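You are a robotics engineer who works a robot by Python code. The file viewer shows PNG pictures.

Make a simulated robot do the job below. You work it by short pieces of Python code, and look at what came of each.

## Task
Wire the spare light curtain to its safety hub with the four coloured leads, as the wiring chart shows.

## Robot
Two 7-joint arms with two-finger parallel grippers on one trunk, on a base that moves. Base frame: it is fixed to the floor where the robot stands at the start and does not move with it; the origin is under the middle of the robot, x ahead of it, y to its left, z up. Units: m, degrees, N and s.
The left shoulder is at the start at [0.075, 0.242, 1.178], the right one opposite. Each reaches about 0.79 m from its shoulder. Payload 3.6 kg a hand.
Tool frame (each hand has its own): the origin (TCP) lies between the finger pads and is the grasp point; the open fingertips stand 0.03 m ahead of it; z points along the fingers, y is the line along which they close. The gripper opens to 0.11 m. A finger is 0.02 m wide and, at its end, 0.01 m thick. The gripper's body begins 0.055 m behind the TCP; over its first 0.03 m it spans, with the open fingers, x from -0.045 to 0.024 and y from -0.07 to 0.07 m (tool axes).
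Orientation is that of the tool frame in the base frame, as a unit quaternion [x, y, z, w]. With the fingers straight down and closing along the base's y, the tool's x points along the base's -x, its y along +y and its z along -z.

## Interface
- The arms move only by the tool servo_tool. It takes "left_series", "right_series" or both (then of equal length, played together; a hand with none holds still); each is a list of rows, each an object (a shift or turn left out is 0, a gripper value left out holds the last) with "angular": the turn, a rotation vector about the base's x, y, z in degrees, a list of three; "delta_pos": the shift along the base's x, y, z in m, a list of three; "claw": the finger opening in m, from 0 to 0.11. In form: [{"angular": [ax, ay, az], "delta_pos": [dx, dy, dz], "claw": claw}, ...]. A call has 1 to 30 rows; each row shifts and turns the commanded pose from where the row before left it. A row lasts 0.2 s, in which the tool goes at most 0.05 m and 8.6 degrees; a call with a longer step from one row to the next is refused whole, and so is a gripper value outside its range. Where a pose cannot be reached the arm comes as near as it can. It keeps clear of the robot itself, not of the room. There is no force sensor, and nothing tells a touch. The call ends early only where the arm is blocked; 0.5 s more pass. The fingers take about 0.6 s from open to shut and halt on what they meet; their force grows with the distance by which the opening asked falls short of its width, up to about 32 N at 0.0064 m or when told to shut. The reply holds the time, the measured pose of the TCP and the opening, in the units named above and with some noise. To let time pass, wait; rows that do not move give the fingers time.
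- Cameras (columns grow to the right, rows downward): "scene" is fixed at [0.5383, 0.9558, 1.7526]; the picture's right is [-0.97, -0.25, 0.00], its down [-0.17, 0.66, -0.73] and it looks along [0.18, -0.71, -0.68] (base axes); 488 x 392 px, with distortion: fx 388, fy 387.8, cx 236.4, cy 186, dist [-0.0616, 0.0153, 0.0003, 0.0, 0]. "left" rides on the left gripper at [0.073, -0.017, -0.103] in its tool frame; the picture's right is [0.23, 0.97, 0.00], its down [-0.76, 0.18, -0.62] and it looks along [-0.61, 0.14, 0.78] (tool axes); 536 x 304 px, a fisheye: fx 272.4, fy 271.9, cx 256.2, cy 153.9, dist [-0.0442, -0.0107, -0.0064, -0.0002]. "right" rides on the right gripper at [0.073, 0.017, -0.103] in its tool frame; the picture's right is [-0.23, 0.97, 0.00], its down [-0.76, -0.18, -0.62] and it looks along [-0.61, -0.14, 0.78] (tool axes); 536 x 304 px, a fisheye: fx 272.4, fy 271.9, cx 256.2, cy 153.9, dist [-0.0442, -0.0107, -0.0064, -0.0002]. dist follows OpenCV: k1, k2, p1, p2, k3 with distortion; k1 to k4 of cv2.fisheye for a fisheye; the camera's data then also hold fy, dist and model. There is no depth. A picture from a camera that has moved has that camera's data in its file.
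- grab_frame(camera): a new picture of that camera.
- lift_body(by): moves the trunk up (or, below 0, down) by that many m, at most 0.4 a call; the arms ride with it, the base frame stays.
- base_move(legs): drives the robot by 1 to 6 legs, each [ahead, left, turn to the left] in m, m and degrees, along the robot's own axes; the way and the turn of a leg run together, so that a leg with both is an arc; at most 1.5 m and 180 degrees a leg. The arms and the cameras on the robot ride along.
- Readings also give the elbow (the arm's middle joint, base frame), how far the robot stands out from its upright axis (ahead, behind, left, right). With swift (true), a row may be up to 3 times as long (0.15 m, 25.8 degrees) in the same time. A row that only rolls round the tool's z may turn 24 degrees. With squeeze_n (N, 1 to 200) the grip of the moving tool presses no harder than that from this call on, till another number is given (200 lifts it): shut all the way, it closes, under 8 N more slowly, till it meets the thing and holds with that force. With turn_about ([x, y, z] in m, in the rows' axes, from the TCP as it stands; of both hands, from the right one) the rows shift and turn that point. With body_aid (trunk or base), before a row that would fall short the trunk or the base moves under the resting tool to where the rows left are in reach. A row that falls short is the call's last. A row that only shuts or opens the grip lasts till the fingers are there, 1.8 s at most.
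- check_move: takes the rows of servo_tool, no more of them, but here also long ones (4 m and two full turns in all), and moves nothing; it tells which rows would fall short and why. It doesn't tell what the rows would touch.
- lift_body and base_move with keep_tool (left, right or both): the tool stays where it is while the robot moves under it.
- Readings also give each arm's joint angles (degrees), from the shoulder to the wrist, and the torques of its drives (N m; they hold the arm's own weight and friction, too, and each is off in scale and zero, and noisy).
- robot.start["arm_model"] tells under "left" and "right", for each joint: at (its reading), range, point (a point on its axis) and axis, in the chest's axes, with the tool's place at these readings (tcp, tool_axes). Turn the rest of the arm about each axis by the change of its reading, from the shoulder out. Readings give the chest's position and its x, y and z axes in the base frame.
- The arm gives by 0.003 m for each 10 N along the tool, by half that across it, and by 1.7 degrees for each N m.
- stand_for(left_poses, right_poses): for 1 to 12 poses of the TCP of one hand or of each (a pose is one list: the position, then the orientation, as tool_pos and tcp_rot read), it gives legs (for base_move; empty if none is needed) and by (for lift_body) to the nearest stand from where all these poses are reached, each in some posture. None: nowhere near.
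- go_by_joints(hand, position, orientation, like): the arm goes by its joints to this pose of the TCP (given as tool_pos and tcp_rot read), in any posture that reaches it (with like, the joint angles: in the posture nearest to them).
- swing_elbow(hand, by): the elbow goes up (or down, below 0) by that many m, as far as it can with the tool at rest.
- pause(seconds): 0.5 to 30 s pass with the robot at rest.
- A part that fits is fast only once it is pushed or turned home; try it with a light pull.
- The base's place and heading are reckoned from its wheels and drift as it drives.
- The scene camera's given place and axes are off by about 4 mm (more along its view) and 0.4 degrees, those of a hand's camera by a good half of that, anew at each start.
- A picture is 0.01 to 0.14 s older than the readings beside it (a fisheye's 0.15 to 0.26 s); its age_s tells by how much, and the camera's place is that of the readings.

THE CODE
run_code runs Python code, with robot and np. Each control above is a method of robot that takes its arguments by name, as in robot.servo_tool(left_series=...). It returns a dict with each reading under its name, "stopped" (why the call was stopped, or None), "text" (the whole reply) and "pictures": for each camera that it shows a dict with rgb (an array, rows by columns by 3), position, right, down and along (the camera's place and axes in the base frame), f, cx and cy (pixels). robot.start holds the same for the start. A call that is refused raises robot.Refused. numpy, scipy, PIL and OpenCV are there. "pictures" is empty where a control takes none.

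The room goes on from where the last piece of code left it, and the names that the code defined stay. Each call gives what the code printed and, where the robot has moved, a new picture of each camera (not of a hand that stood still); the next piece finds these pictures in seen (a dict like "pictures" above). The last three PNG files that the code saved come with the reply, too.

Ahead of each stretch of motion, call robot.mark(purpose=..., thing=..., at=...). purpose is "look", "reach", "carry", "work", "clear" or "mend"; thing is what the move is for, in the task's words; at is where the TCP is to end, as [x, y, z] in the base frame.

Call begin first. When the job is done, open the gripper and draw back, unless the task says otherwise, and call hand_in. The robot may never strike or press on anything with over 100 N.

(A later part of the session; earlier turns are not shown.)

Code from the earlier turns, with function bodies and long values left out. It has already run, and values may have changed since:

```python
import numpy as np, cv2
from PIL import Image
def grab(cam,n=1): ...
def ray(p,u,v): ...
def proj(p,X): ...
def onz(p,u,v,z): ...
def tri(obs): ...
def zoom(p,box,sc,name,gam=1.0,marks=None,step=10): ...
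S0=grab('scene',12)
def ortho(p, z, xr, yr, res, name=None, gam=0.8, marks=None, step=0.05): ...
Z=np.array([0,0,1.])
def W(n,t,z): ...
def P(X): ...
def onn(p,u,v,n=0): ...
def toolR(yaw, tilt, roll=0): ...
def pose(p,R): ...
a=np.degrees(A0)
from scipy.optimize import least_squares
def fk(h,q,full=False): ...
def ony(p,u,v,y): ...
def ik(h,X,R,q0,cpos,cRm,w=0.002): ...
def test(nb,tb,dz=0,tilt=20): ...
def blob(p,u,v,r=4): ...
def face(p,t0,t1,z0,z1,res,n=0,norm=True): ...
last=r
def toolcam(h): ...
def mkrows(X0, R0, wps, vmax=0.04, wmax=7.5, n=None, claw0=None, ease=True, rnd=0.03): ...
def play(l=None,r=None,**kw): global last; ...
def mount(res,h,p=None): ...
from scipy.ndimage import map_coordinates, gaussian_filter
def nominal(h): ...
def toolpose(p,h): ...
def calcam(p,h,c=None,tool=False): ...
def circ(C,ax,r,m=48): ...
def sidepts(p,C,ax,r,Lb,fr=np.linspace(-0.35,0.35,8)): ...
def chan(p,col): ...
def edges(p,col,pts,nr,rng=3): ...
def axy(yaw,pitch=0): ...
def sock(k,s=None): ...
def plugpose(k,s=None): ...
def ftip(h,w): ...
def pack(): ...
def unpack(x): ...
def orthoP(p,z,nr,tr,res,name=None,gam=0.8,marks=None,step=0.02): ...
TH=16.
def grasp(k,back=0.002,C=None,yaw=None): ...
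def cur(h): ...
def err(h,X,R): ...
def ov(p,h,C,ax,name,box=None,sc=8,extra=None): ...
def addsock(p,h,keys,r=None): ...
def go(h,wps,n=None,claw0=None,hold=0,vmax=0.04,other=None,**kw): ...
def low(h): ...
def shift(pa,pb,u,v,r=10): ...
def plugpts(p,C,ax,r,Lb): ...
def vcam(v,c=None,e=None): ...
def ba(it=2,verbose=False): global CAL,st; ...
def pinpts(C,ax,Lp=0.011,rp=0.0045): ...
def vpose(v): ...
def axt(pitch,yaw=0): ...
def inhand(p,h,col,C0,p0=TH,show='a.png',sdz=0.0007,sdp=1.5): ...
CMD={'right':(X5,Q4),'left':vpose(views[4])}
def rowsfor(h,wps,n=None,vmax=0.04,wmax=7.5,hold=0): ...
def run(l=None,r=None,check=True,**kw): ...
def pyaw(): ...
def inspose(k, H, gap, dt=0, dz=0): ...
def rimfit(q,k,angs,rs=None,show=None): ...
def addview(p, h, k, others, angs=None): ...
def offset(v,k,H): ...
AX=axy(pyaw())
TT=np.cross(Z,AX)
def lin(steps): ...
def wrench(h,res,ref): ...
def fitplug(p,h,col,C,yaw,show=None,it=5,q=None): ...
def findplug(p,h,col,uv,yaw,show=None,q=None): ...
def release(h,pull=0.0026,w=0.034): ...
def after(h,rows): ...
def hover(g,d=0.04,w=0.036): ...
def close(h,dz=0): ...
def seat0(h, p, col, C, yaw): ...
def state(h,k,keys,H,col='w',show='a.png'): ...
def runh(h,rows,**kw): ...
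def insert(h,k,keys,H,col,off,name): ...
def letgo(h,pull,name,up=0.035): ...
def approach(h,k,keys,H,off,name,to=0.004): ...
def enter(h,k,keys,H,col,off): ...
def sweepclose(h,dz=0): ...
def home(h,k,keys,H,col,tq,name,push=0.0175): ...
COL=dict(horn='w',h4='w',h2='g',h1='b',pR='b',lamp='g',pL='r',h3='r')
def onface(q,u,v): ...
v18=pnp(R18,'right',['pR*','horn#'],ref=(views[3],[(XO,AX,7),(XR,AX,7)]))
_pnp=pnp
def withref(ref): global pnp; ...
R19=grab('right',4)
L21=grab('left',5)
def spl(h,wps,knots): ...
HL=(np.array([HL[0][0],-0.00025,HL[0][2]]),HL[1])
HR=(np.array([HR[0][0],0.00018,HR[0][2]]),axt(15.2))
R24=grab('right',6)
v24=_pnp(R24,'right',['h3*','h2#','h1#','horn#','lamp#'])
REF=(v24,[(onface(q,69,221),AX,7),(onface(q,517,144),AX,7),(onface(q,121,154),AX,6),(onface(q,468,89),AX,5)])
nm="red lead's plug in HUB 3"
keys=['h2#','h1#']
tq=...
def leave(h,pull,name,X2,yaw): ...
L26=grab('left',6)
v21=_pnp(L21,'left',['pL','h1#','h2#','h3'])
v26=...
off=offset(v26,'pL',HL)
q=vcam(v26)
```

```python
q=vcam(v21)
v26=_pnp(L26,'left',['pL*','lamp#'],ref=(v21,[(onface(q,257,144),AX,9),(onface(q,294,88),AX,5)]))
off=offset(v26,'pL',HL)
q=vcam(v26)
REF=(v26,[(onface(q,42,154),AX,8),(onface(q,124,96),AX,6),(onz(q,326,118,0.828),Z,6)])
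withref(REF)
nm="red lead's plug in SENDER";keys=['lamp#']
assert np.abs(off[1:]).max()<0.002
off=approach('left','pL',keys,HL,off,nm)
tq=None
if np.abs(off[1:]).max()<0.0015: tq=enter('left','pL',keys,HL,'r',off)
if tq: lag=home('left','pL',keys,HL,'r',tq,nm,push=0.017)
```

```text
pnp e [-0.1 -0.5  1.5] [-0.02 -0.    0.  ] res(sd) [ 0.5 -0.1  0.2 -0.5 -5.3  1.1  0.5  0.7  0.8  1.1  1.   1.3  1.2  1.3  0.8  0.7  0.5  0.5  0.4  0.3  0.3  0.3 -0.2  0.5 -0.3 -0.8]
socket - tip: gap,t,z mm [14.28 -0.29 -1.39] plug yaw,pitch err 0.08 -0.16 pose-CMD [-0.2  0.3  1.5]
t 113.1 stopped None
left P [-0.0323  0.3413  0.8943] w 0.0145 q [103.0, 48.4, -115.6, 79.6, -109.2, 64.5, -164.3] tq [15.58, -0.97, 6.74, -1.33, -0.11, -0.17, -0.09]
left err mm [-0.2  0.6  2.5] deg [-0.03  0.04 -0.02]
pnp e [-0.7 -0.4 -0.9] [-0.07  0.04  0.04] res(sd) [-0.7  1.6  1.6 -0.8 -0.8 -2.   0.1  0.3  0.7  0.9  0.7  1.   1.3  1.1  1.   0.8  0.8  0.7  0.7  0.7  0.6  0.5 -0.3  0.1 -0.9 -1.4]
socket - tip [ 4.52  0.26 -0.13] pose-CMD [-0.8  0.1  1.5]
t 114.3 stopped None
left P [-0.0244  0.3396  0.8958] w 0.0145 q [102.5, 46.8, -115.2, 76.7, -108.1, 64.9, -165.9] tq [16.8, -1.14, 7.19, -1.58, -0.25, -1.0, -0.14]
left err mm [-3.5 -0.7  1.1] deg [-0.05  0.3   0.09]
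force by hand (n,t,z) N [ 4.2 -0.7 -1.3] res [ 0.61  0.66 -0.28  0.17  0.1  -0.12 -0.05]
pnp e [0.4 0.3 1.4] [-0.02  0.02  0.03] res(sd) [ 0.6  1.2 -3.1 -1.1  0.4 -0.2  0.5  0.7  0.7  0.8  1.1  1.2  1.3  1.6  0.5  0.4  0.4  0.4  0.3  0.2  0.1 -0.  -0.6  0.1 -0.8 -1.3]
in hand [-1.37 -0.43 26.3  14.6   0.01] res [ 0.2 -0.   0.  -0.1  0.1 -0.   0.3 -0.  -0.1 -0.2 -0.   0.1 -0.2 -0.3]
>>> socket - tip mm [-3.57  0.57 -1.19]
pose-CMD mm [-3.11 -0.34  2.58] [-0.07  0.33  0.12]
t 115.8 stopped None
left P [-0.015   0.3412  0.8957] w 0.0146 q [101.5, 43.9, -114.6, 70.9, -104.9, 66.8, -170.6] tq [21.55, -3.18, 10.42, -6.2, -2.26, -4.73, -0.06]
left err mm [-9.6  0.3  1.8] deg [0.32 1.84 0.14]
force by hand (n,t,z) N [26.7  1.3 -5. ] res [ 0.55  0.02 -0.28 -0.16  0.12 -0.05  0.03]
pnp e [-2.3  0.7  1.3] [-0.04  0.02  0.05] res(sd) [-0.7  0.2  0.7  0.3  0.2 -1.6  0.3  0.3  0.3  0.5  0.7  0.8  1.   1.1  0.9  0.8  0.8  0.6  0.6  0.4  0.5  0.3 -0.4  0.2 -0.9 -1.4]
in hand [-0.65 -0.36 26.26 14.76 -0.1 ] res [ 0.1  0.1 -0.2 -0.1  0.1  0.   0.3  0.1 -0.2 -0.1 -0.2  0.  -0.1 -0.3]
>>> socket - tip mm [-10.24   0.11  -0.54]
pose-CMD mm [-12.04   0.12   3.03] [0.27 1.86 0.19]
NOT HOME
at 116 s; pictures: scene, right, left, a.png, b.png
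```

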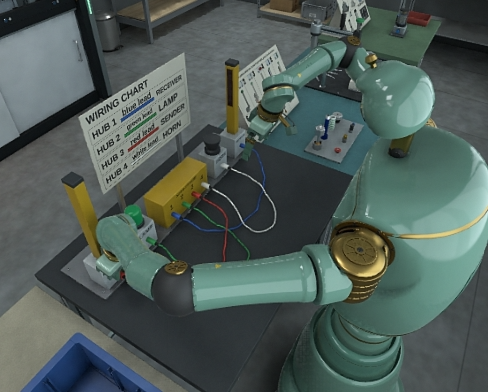

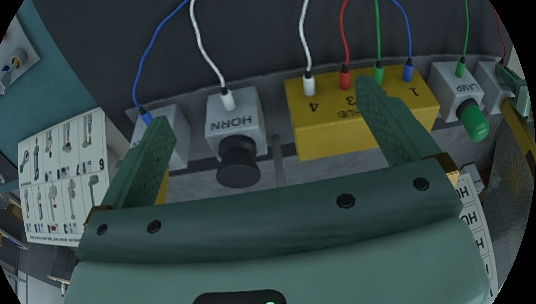

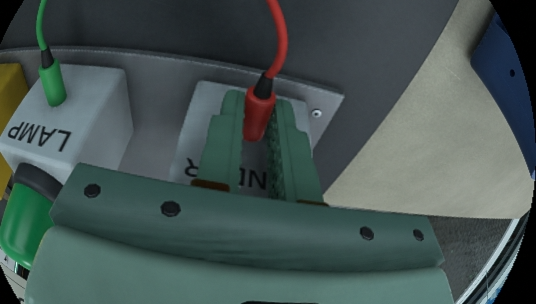

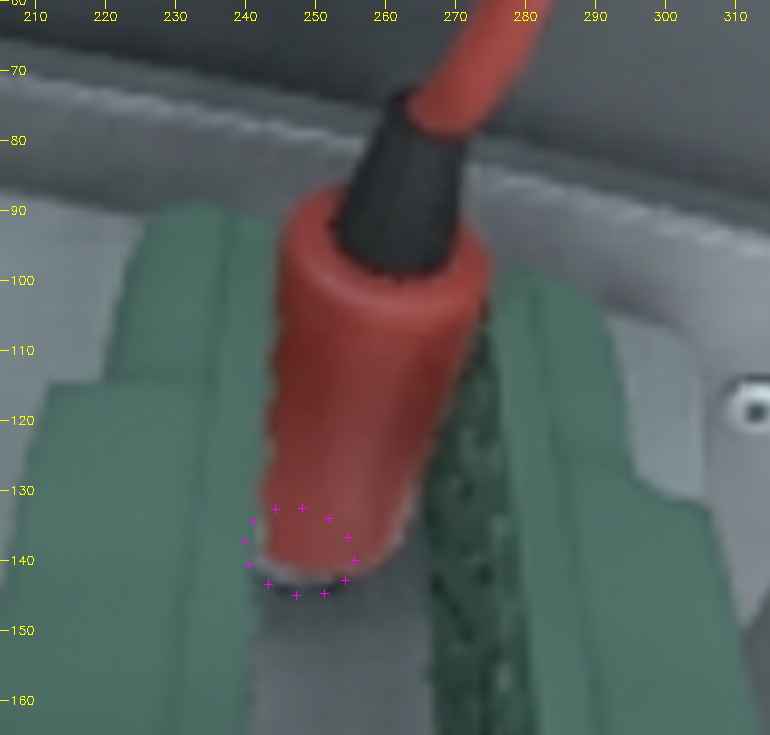

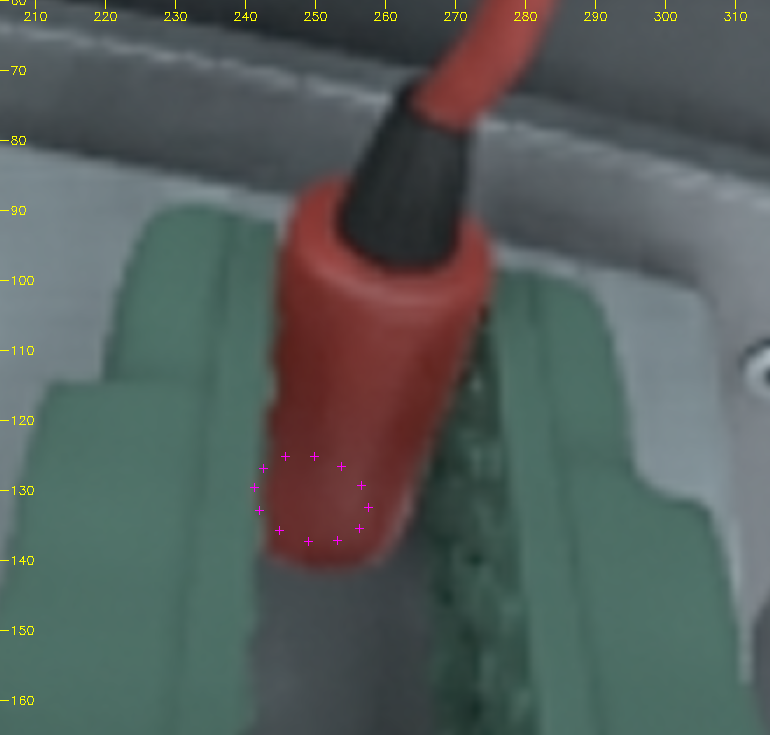

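```python
La=grab('left',5)
run(lin([(0.001,0,0),(0.001,0,0)]),None)
wrench('left',last,tq)
dep,lag,H2=state('left','pL',keys,HL,'r','b.png')
Lb_=grab('left',5)
for u,v_ in((35,137),(316,113),(194,86),(338,98)): print((u,v_),shift(La,Lb_,u,v_,7))
print('plug',shift(La,Lb_,262,98,8))
```

```text
t 116.4 stopped None
left P [-0.0139  0.3406  0.8945] w 0.0146 q [101.4, 43.5, -114.5, 70.2, -104.9, 66.9, -170.8] tq [21.61, -4.08, 10.69, -5.44, -1.99, -4.84, -0.06]
left err mm [-10.6  -0.4   1.4] deg [0.37 1.72 0.16]
force by hand (n,t,z) N [27.  -0.4 -5.3] res [ 0.72  0.09 -0.36 -0.05  0.11 -0.06  0.03]
pnp e [-1.6  1.1  1.2] [-0.05  0.04  0.06] res(sd) [-0.4  0.5  0.9 -0.1  0.1 -2.1  0.1  0.3  0.3  0.4  0.9  1.1  0.8  1.   1.1  1.   0.8  0.8  0.7  0.7  0.6  0.5 -0.4  0.5 -1.2 -1.8]
in hand [ 0.47 -0.23 26.22 14.71 -0.12] res [-0.2  0.1 -0.1  0.1  0.  -0.   0.2  0.  -0.1 -0.2 -0.3 -0.  -0.  -0.4]
>>> socket - tip mm [-10.76   0.07  -0.04]
pose-CMD mm [-12.46  -0.02   2.69] [0.32 1.76 0.23]
(35, 137) [-1.0747 -1.2329]
(316, 113) [ 0.6337 -1.2484]
(194, 86) [-0.0011 -1.5549]
(338, 98) [ 1.0732 -1.4104]
plug [ 0.6022 -2.2397]
at 116 s; pictures: scene, b.png
```

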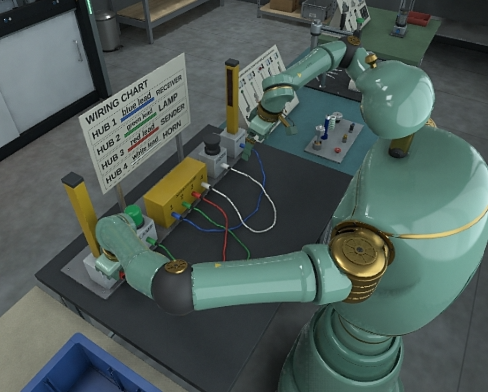

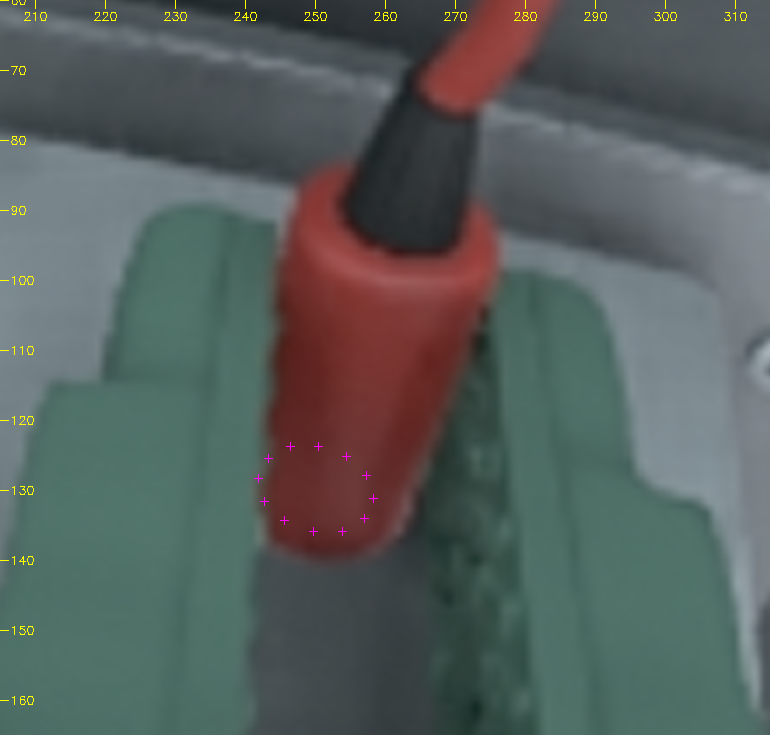

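```python
back=0.0125+0.0032
robot.mark(purpose='work',thing='light pull on '+nm,at=[float(x) for x in CMD['left'][0]-back*AX])
run(lin([(-back*f,0,0) for f in(0.35,0.35,0.2,0.1)]),None,check=False)
wrench('left',last,tq)
dep,lag,H2=state('left','pL',keys,HL,'r','b.png')
```

```text
t 117.4 stopped None
left P [-0.014   0.339   0.8939] w 0.0145 q [101.9, 46.0, -114.7, 75.0, -107.9, 64.2, -166.4] tq [12.59, -0.48, 4.52, 1.33, 0.81, 1.08, -0.07]
left err mm [4.3 0.4 0.2] deg [-0.21 -0.48  0.04]
force by hand (n,t,z) N [-7.5 -1.8 -2.2] res [ 0.53  0.59 -0.23  0.53 -0.06 -0.09  0.02]
pnp e [-1.2 -0.1  1.3] [-0.03  0.04  0.03] res(sd) [ 0.5  1.1 -1.  -1.8  0.2 -0.4  0.2  0.5  0.3  0.6  1.   1.1  1.2  1.1  1.   0.8  0.6  0.6  0.4  0.5  0.3  0.1 -0.5  0.1 -1.  -1.6]
in hand [ 1.28 -0.15 26.16 14.77 -0.14] res [-0.3  0.1 -0.1  0.2  0.1 -0.   0.   0.1 -0.1 -0.3 -0.5 -0.1  0.2 -0.3]
>>> socket - tip mm [-10.85   0.     0.04]
pose-CMD mm [3.11 0.02 1.54] [-0.23 -0.44  0.07]
at 117 s; pictures: scene, right, b.png
```

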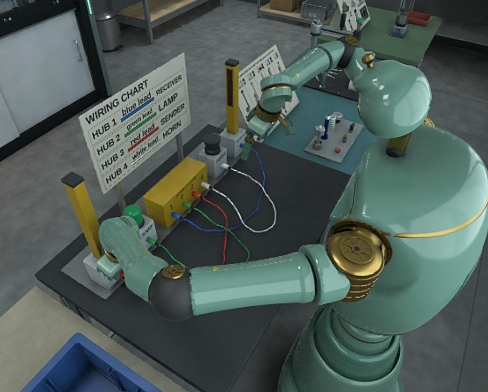

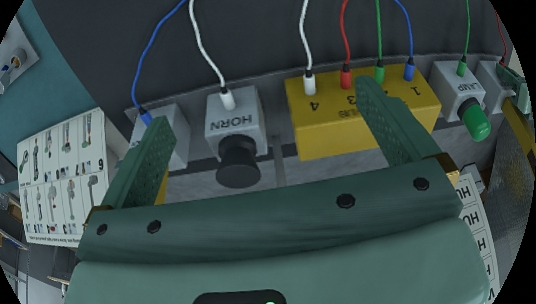

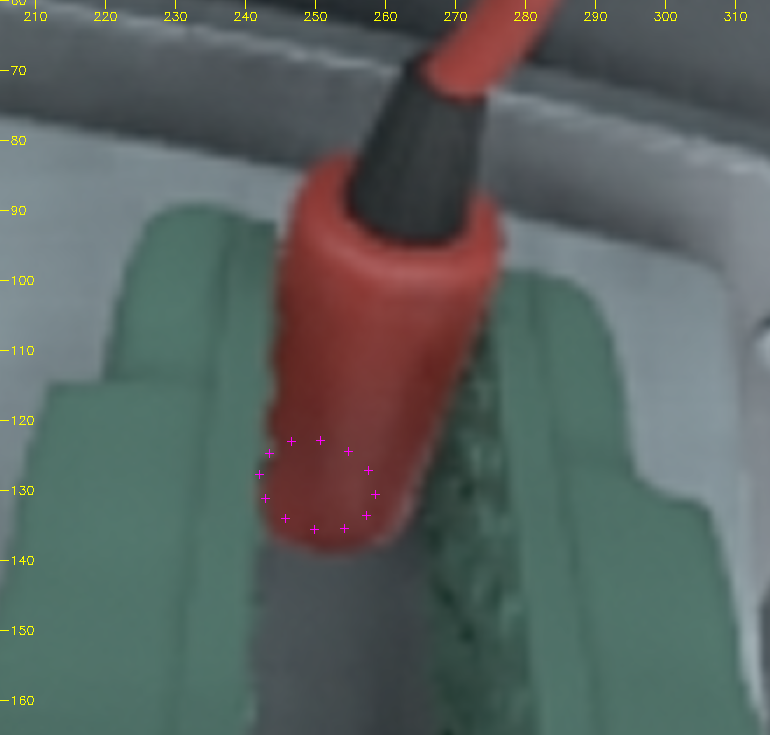

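```python
pnp=_pnp
letgo('left',0.0035,nm)
L27=grab('left',6)
X2=W(-0.15,0.235,1.04)
robot.mark(purpose='clear',thing=nm,at=[float(x) for x in X2])
run(rowsfor('left',[(X2,toolR(a+32,TH),0.11)],vmax=0.035),None)
L28=grab('left',10);R25=grab('right',10);S6=grab('scene',8)
zoom(L27,(0,0,360,190),3.6,'a.png',0.7,step=20)
zoom(L28,(0,0,300,190),4.2,'b.png',0.7,step=20)
zoom(S6,(60,120,310,320),5,'c.png',0.8,step=20)
```

```text
t 118.9 stopped None
left P [-0.0258  0.3406  0.927 ] w 0.0347 q [106.5, 48.3, -115.1, 79.0, -108.1, 68.8, -167.7] tq [15.51, -1.38, 6.76, -1.53, -0.07, -0.09, -0.11]
left err mm [-0.7  1.5  0. ] deg [-0.09  0.06 -0.14]
t 121.1 stopped None
left P [-0.1518  0.2334  1.0412] w 0.1098 q [125.5, 47.9, -113.6, 116.2, -121.7, 98.0, -111.6] tq [12.68, -2.31, 6.52, -2.05, -0.22, -0.15, -0.11]
left err mm [-1.6 -0.7  1.8] deg [ 0.07 -0.02 -0.23]
at 121 s; pictures: scene, left, a.png, b.png, c.png
```

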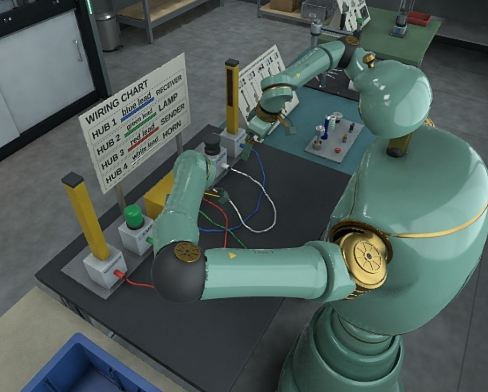

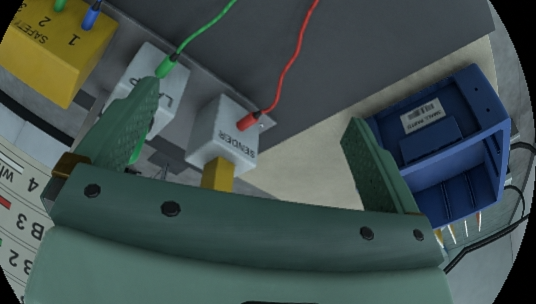

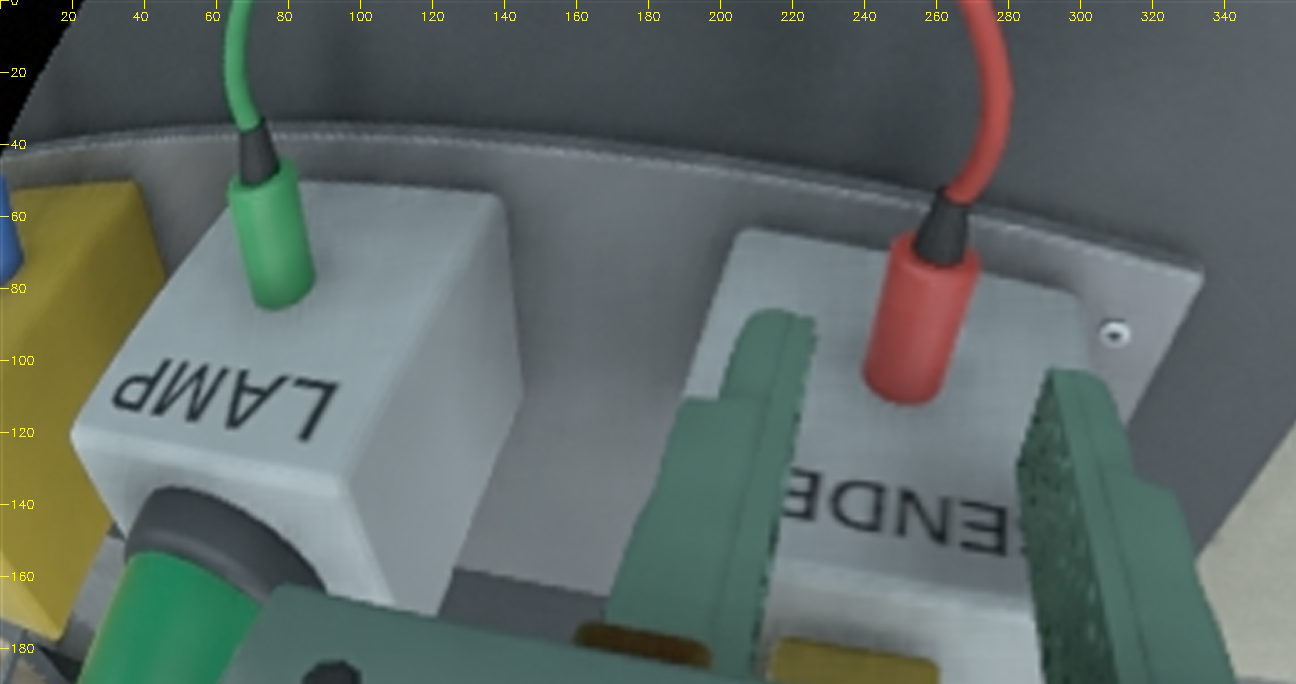

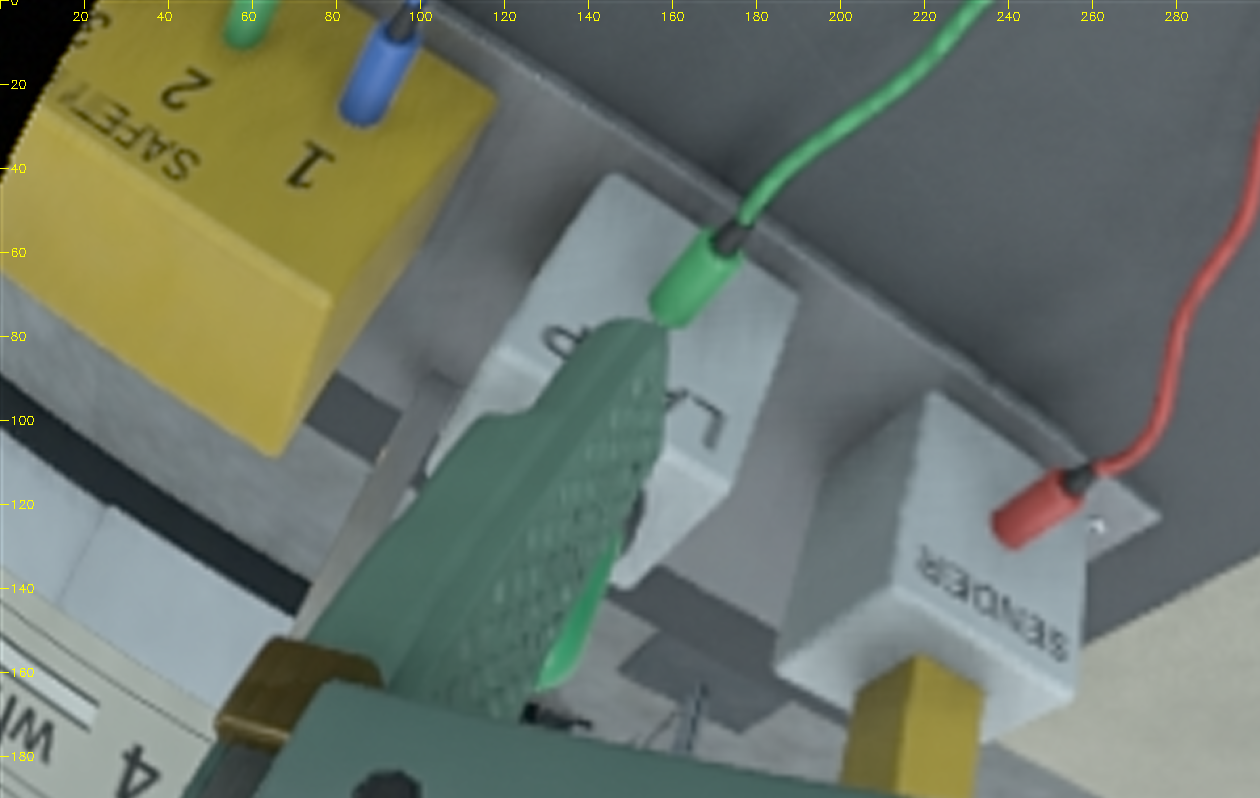

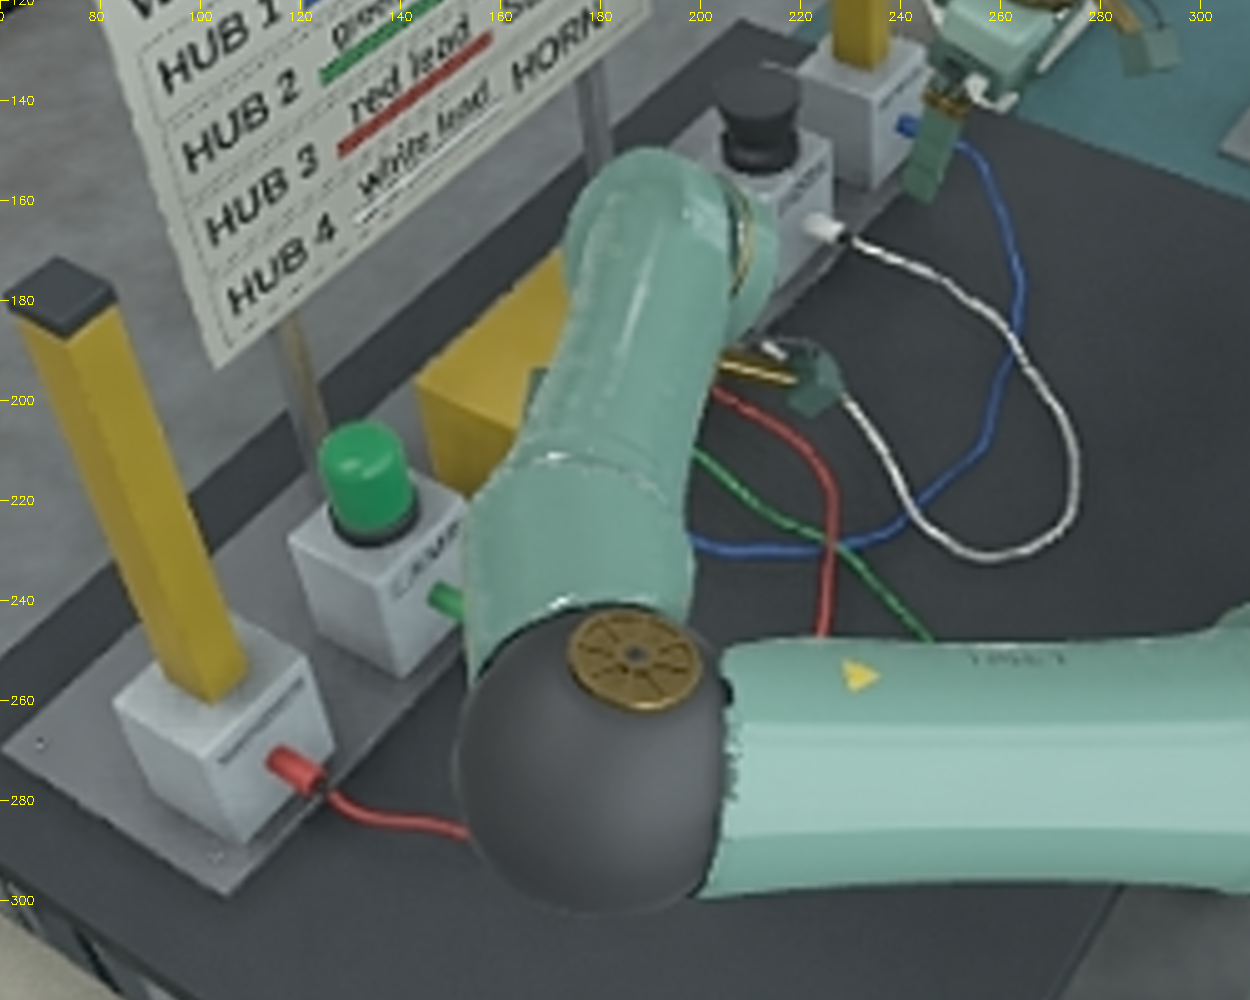

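```python
def depth(v,k):
    q=vcam(v);x=np.zeros(3)
    g=lambda x:plugpts(q,sock(k)+(x[0]-0.0143)*AX+x[1]*TT+x[2]*Z,AX,0.0079,0.0279)
    for _ in range(3):
        E=edges(q,COL[k],*g(x),2.5)
        sol=least_squares(lambda x:np.r_[((proj(q,g(x)[0])-E[0])*E[1]).sum(1)/0.5,x[1:]/0.0003],x,loss='soft_l1',x_scale=0.001);x=sol.x
    return np.round(x*1000+[11.2,0,0],1)
q=vcam(v21)
pat=[(onface(q,395,174),AX,7),(onface(q,418,179),AX,7)]
v27=_pnp(L27,'left',['lamp#'],ref=(v21,pat[:1]+[(onface(q,257,144),AX,9),(onface(q,363,107),AX,5)]))
print('close view',{k:depth(v27,k) for k in('pL','lamp')})
v28=_pnp(L28,'left',['h1#','lamp#'],ref=(v21,pat+[(onface(q,77,112),AX,8)]))
print('far view',{k:depth(v28,k) for k in('pL','lamp','h1')})
v25=_pnp(R25,'right',['h1#','h2#','horn#','h4#','lamp#'])
print('right view',{k:depth(v25,k) for k in('pL','lamp','h1','h2','h3','h4','horn')})
print('receiver',depth(_pnp(R19,'right',['horn#'],ref=(v18,[(onface(vcam(v18),476,152),AX,8),(onface(vcam(v18),387,94),AX,6),(onz(vcam(v18),185,114,0.828),Z,6)])),'pR'))
o=zoom(R25,(100,0,536,170),3,None,0.7,step=1000);Image.fromarray(o[::-1,::-1]).save('a.png')
zoom(S6,(70,40,200,200),7,'b.png',0.8,step=1000)
dif=np.abs(S6['rgb']-S0['rgb']).mean(2);Image.fromarray(np.clip(dif*5,0,255).astype(np.uint8)).resize((976,784)).save('c.png')
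```

```text
pnp e [-0.8 -1.6 -1.2] [-0.01  0.02 -0.  ] res(sd) [ 0.8  0.5 -0.1  0.5 -9.3 -1.2  0.4  0.7  1.   0.8  1.1  1.1  1.3  1.5  0.4  0.3  0.3  0.2  0.2  0.1  0.1  0.1 -0.2  0.3 -0.  -0.5]
close view {'pL': array([10.4, -0.7, -0.2]), 'lamp': array([11. , -0.2, -0. ])}
pnp e [-1.  -0.3  1.4] [ 0.   -0.   -0.01] res(sd) [ 2.1  0.8 -0.9  0.2  0.4 -0.3 -0.1 -0.  -0.  -0.1  0.   0.2  0.2  0.1  0.1  0.1  0.   0.1  0.1  0.   0.   0.   0.6  0.7 -0.5 -1.1 -0.   0.1  0.2
  0.1  0.3  0.3  0.3  0.3  0.7  0.7  0.7  0.6  0.6  0.7  0.8  0.8  0.1  0.2 -0.1 -0.4]
far view {'pL': array([11. , -0.2, -0.2]), 'lamp': array([10.8,  0.2, -0. ]), 'h1': array([10.9,  0. , -0. ])}
pnp e [0.3 0.2 1.7] [-0.   -0.01  0.01] res(sd) [ 0.7  0.4  0.3  0.3  0.3  0.2  0.3  0.3 -0.3 -0.3 -0.3 -0.3 -0.2 -0.1 -0.  -0.  -0.4 -0.3  1.8  1.6  0.8  0.8  0.9  0.8  0.5  0.5  0.6  0.5  0.2
  0.3  0.4  0.5  0.3  0.3  0.8  1.9  2.9 -0.9 -0.6 -1.4  0.   0.5  0.6  0.1  0.5 -0.2  0.3  0.7 -0.4  0.4  0.4  0.4 -0.  -0.2  0.3 -0.   4.9 -0.8
 -0.5 -0.4 -0.7 -0.6 -0.6 -0.4 -0.3 -0.2 -0.1 -0.  -0.1 -0.3 -0.3 -0.4 -0.2  0.4  0.6  0.8 -1.1 -0.8 -0.3 -0.7  0.1  0.1  0.1  0.1  0.2  0.2  0.2
  0.1  0.3  0.4  0.4  0.5  0.5  0.6  0.6  0.6  0.5  0.4  0.2  0.1]
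right view {'pL': array([ 9.2, -0. , -0.1]), 'lamp': array([10.6,  0.1,  0.1]), 'h1': array([11. , -0.2, -0.1]), 'h2': array([ 8.3, -0. , -0.1]), 'h3': array([ 9.3,  0. , -0. ]), 'h4': array([10.1,  0.1,  0. ]), 'horn': array([10.2, -0. ,  0. ])}
pnp e [-0.2  0.3  0.4] [ 0.03 -0.01 -0.03] res(sd) [ 1.   0.  -2.8  0.7  0.3 -1.5  0.1  0.7 -0.   0.2  0.5 -0.1  0.1  0.4 -0.5  0.  -0.2  0.4 -0.2  0.2  0.1  0.4 -1.  -0.5  0.3 -0.3]
receiver [10.6  0.1 -0.2]
at 121 s; pictures: a.png, b.png, c.png
```

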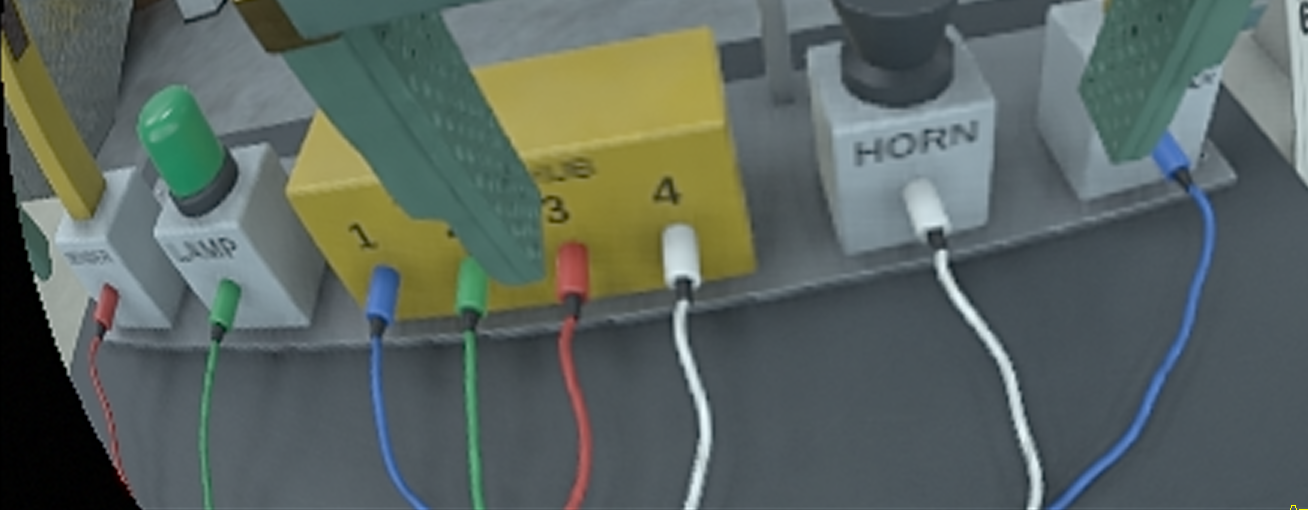

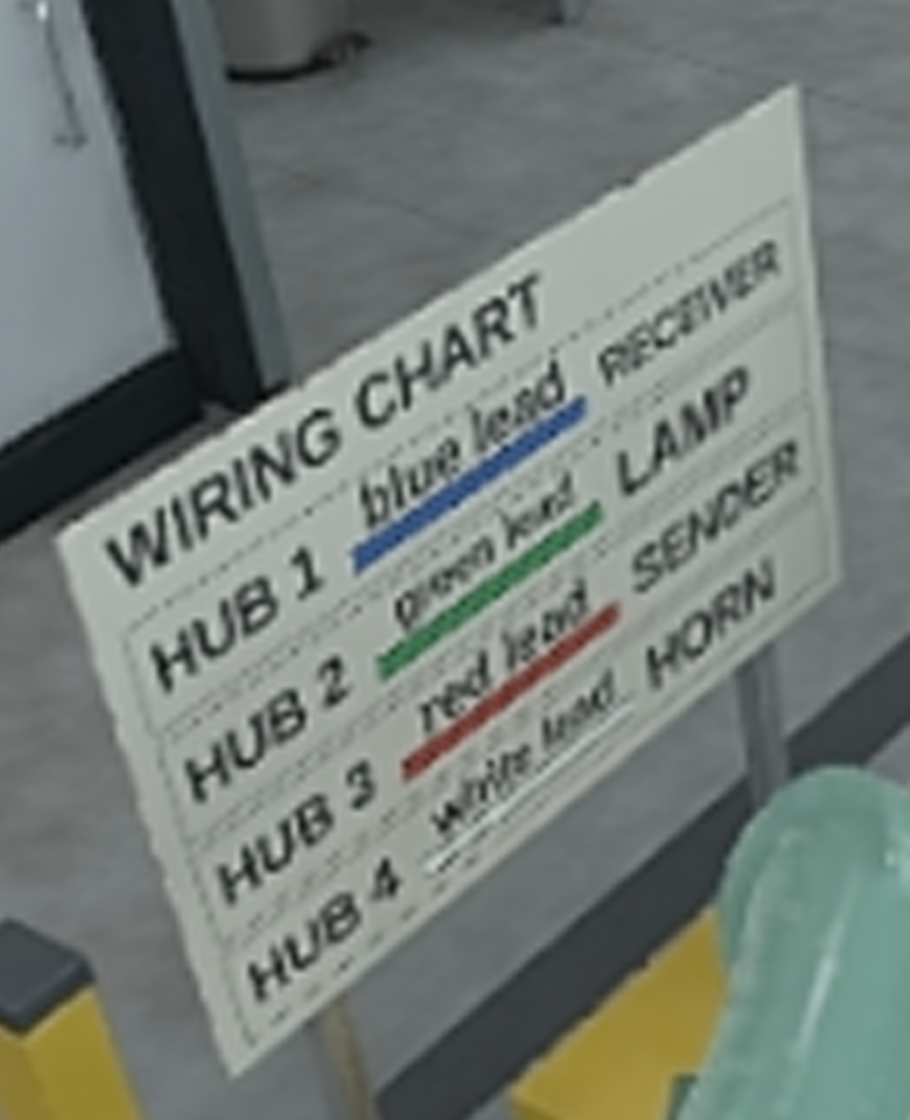

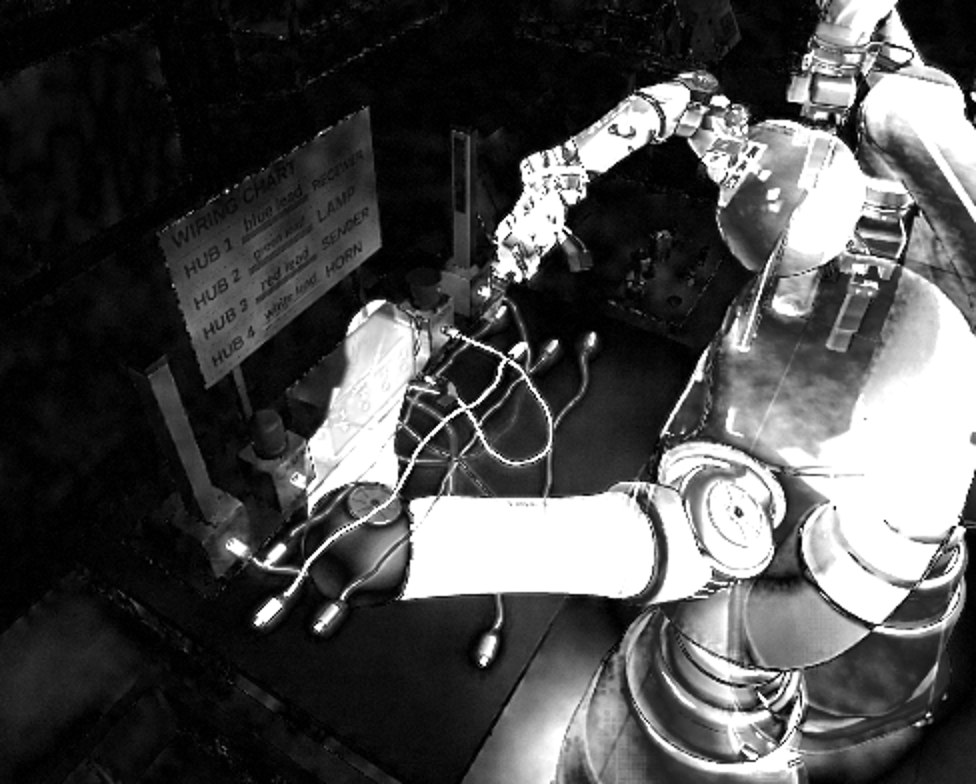

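```python
q=vcam(v25)
mk=np.array([P(sock(k)-0.0293*AX+s*0.011*TT) for k in('h1','h2','h3','h4','horn','lamp') for s in(1,-1)])
orthoP(q,0.870,(-0.06,0.02),(-0.22,0.12),0.00025,'a.png',marks=mk)
G=q['rgb'].max(2)
for k in('h1','h2','h3','h4','horn','lamp'):
    s=np.arange(0.015,0.05,0.0001);pr=0
    for dt in(-0.001,0,0.001):
        uv=proj(q,sock(k)-np.outer(s,AX)+dt*TT+0.005*Z);pr=pr+map_coordinates(G,[uv[:,1],uv[:,0]],order=3)
    g=-np.gradient(pr);i=np.argmax(g);w=np.clip(g-0.5*g[i],0,None);print(k,'body/boot edge from face, mm',round(1000*(w@s)/w.sum(),2))
```

```text
h1 body/boot edge from face, mm 30.98
h2 body/boot edge from face, mm 31.32
h3 body/boot edge from face, mm 29.73
h4 body/boot edge from face, mm 30.09
horn body/boot edge from face, mm 29.81
lamp body/boot edge from face, mm 31.02
at 121 s; pictures: a.png
```

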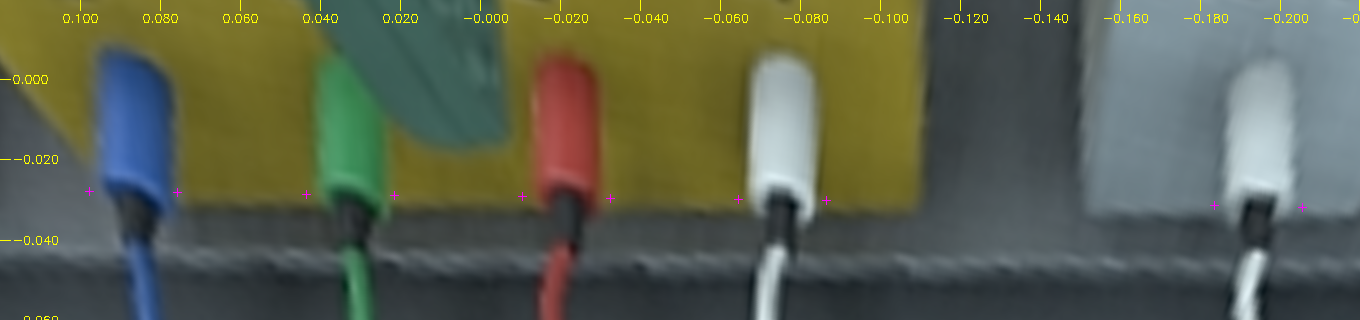

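Request:
hand_in()

```text
Handed in.
```

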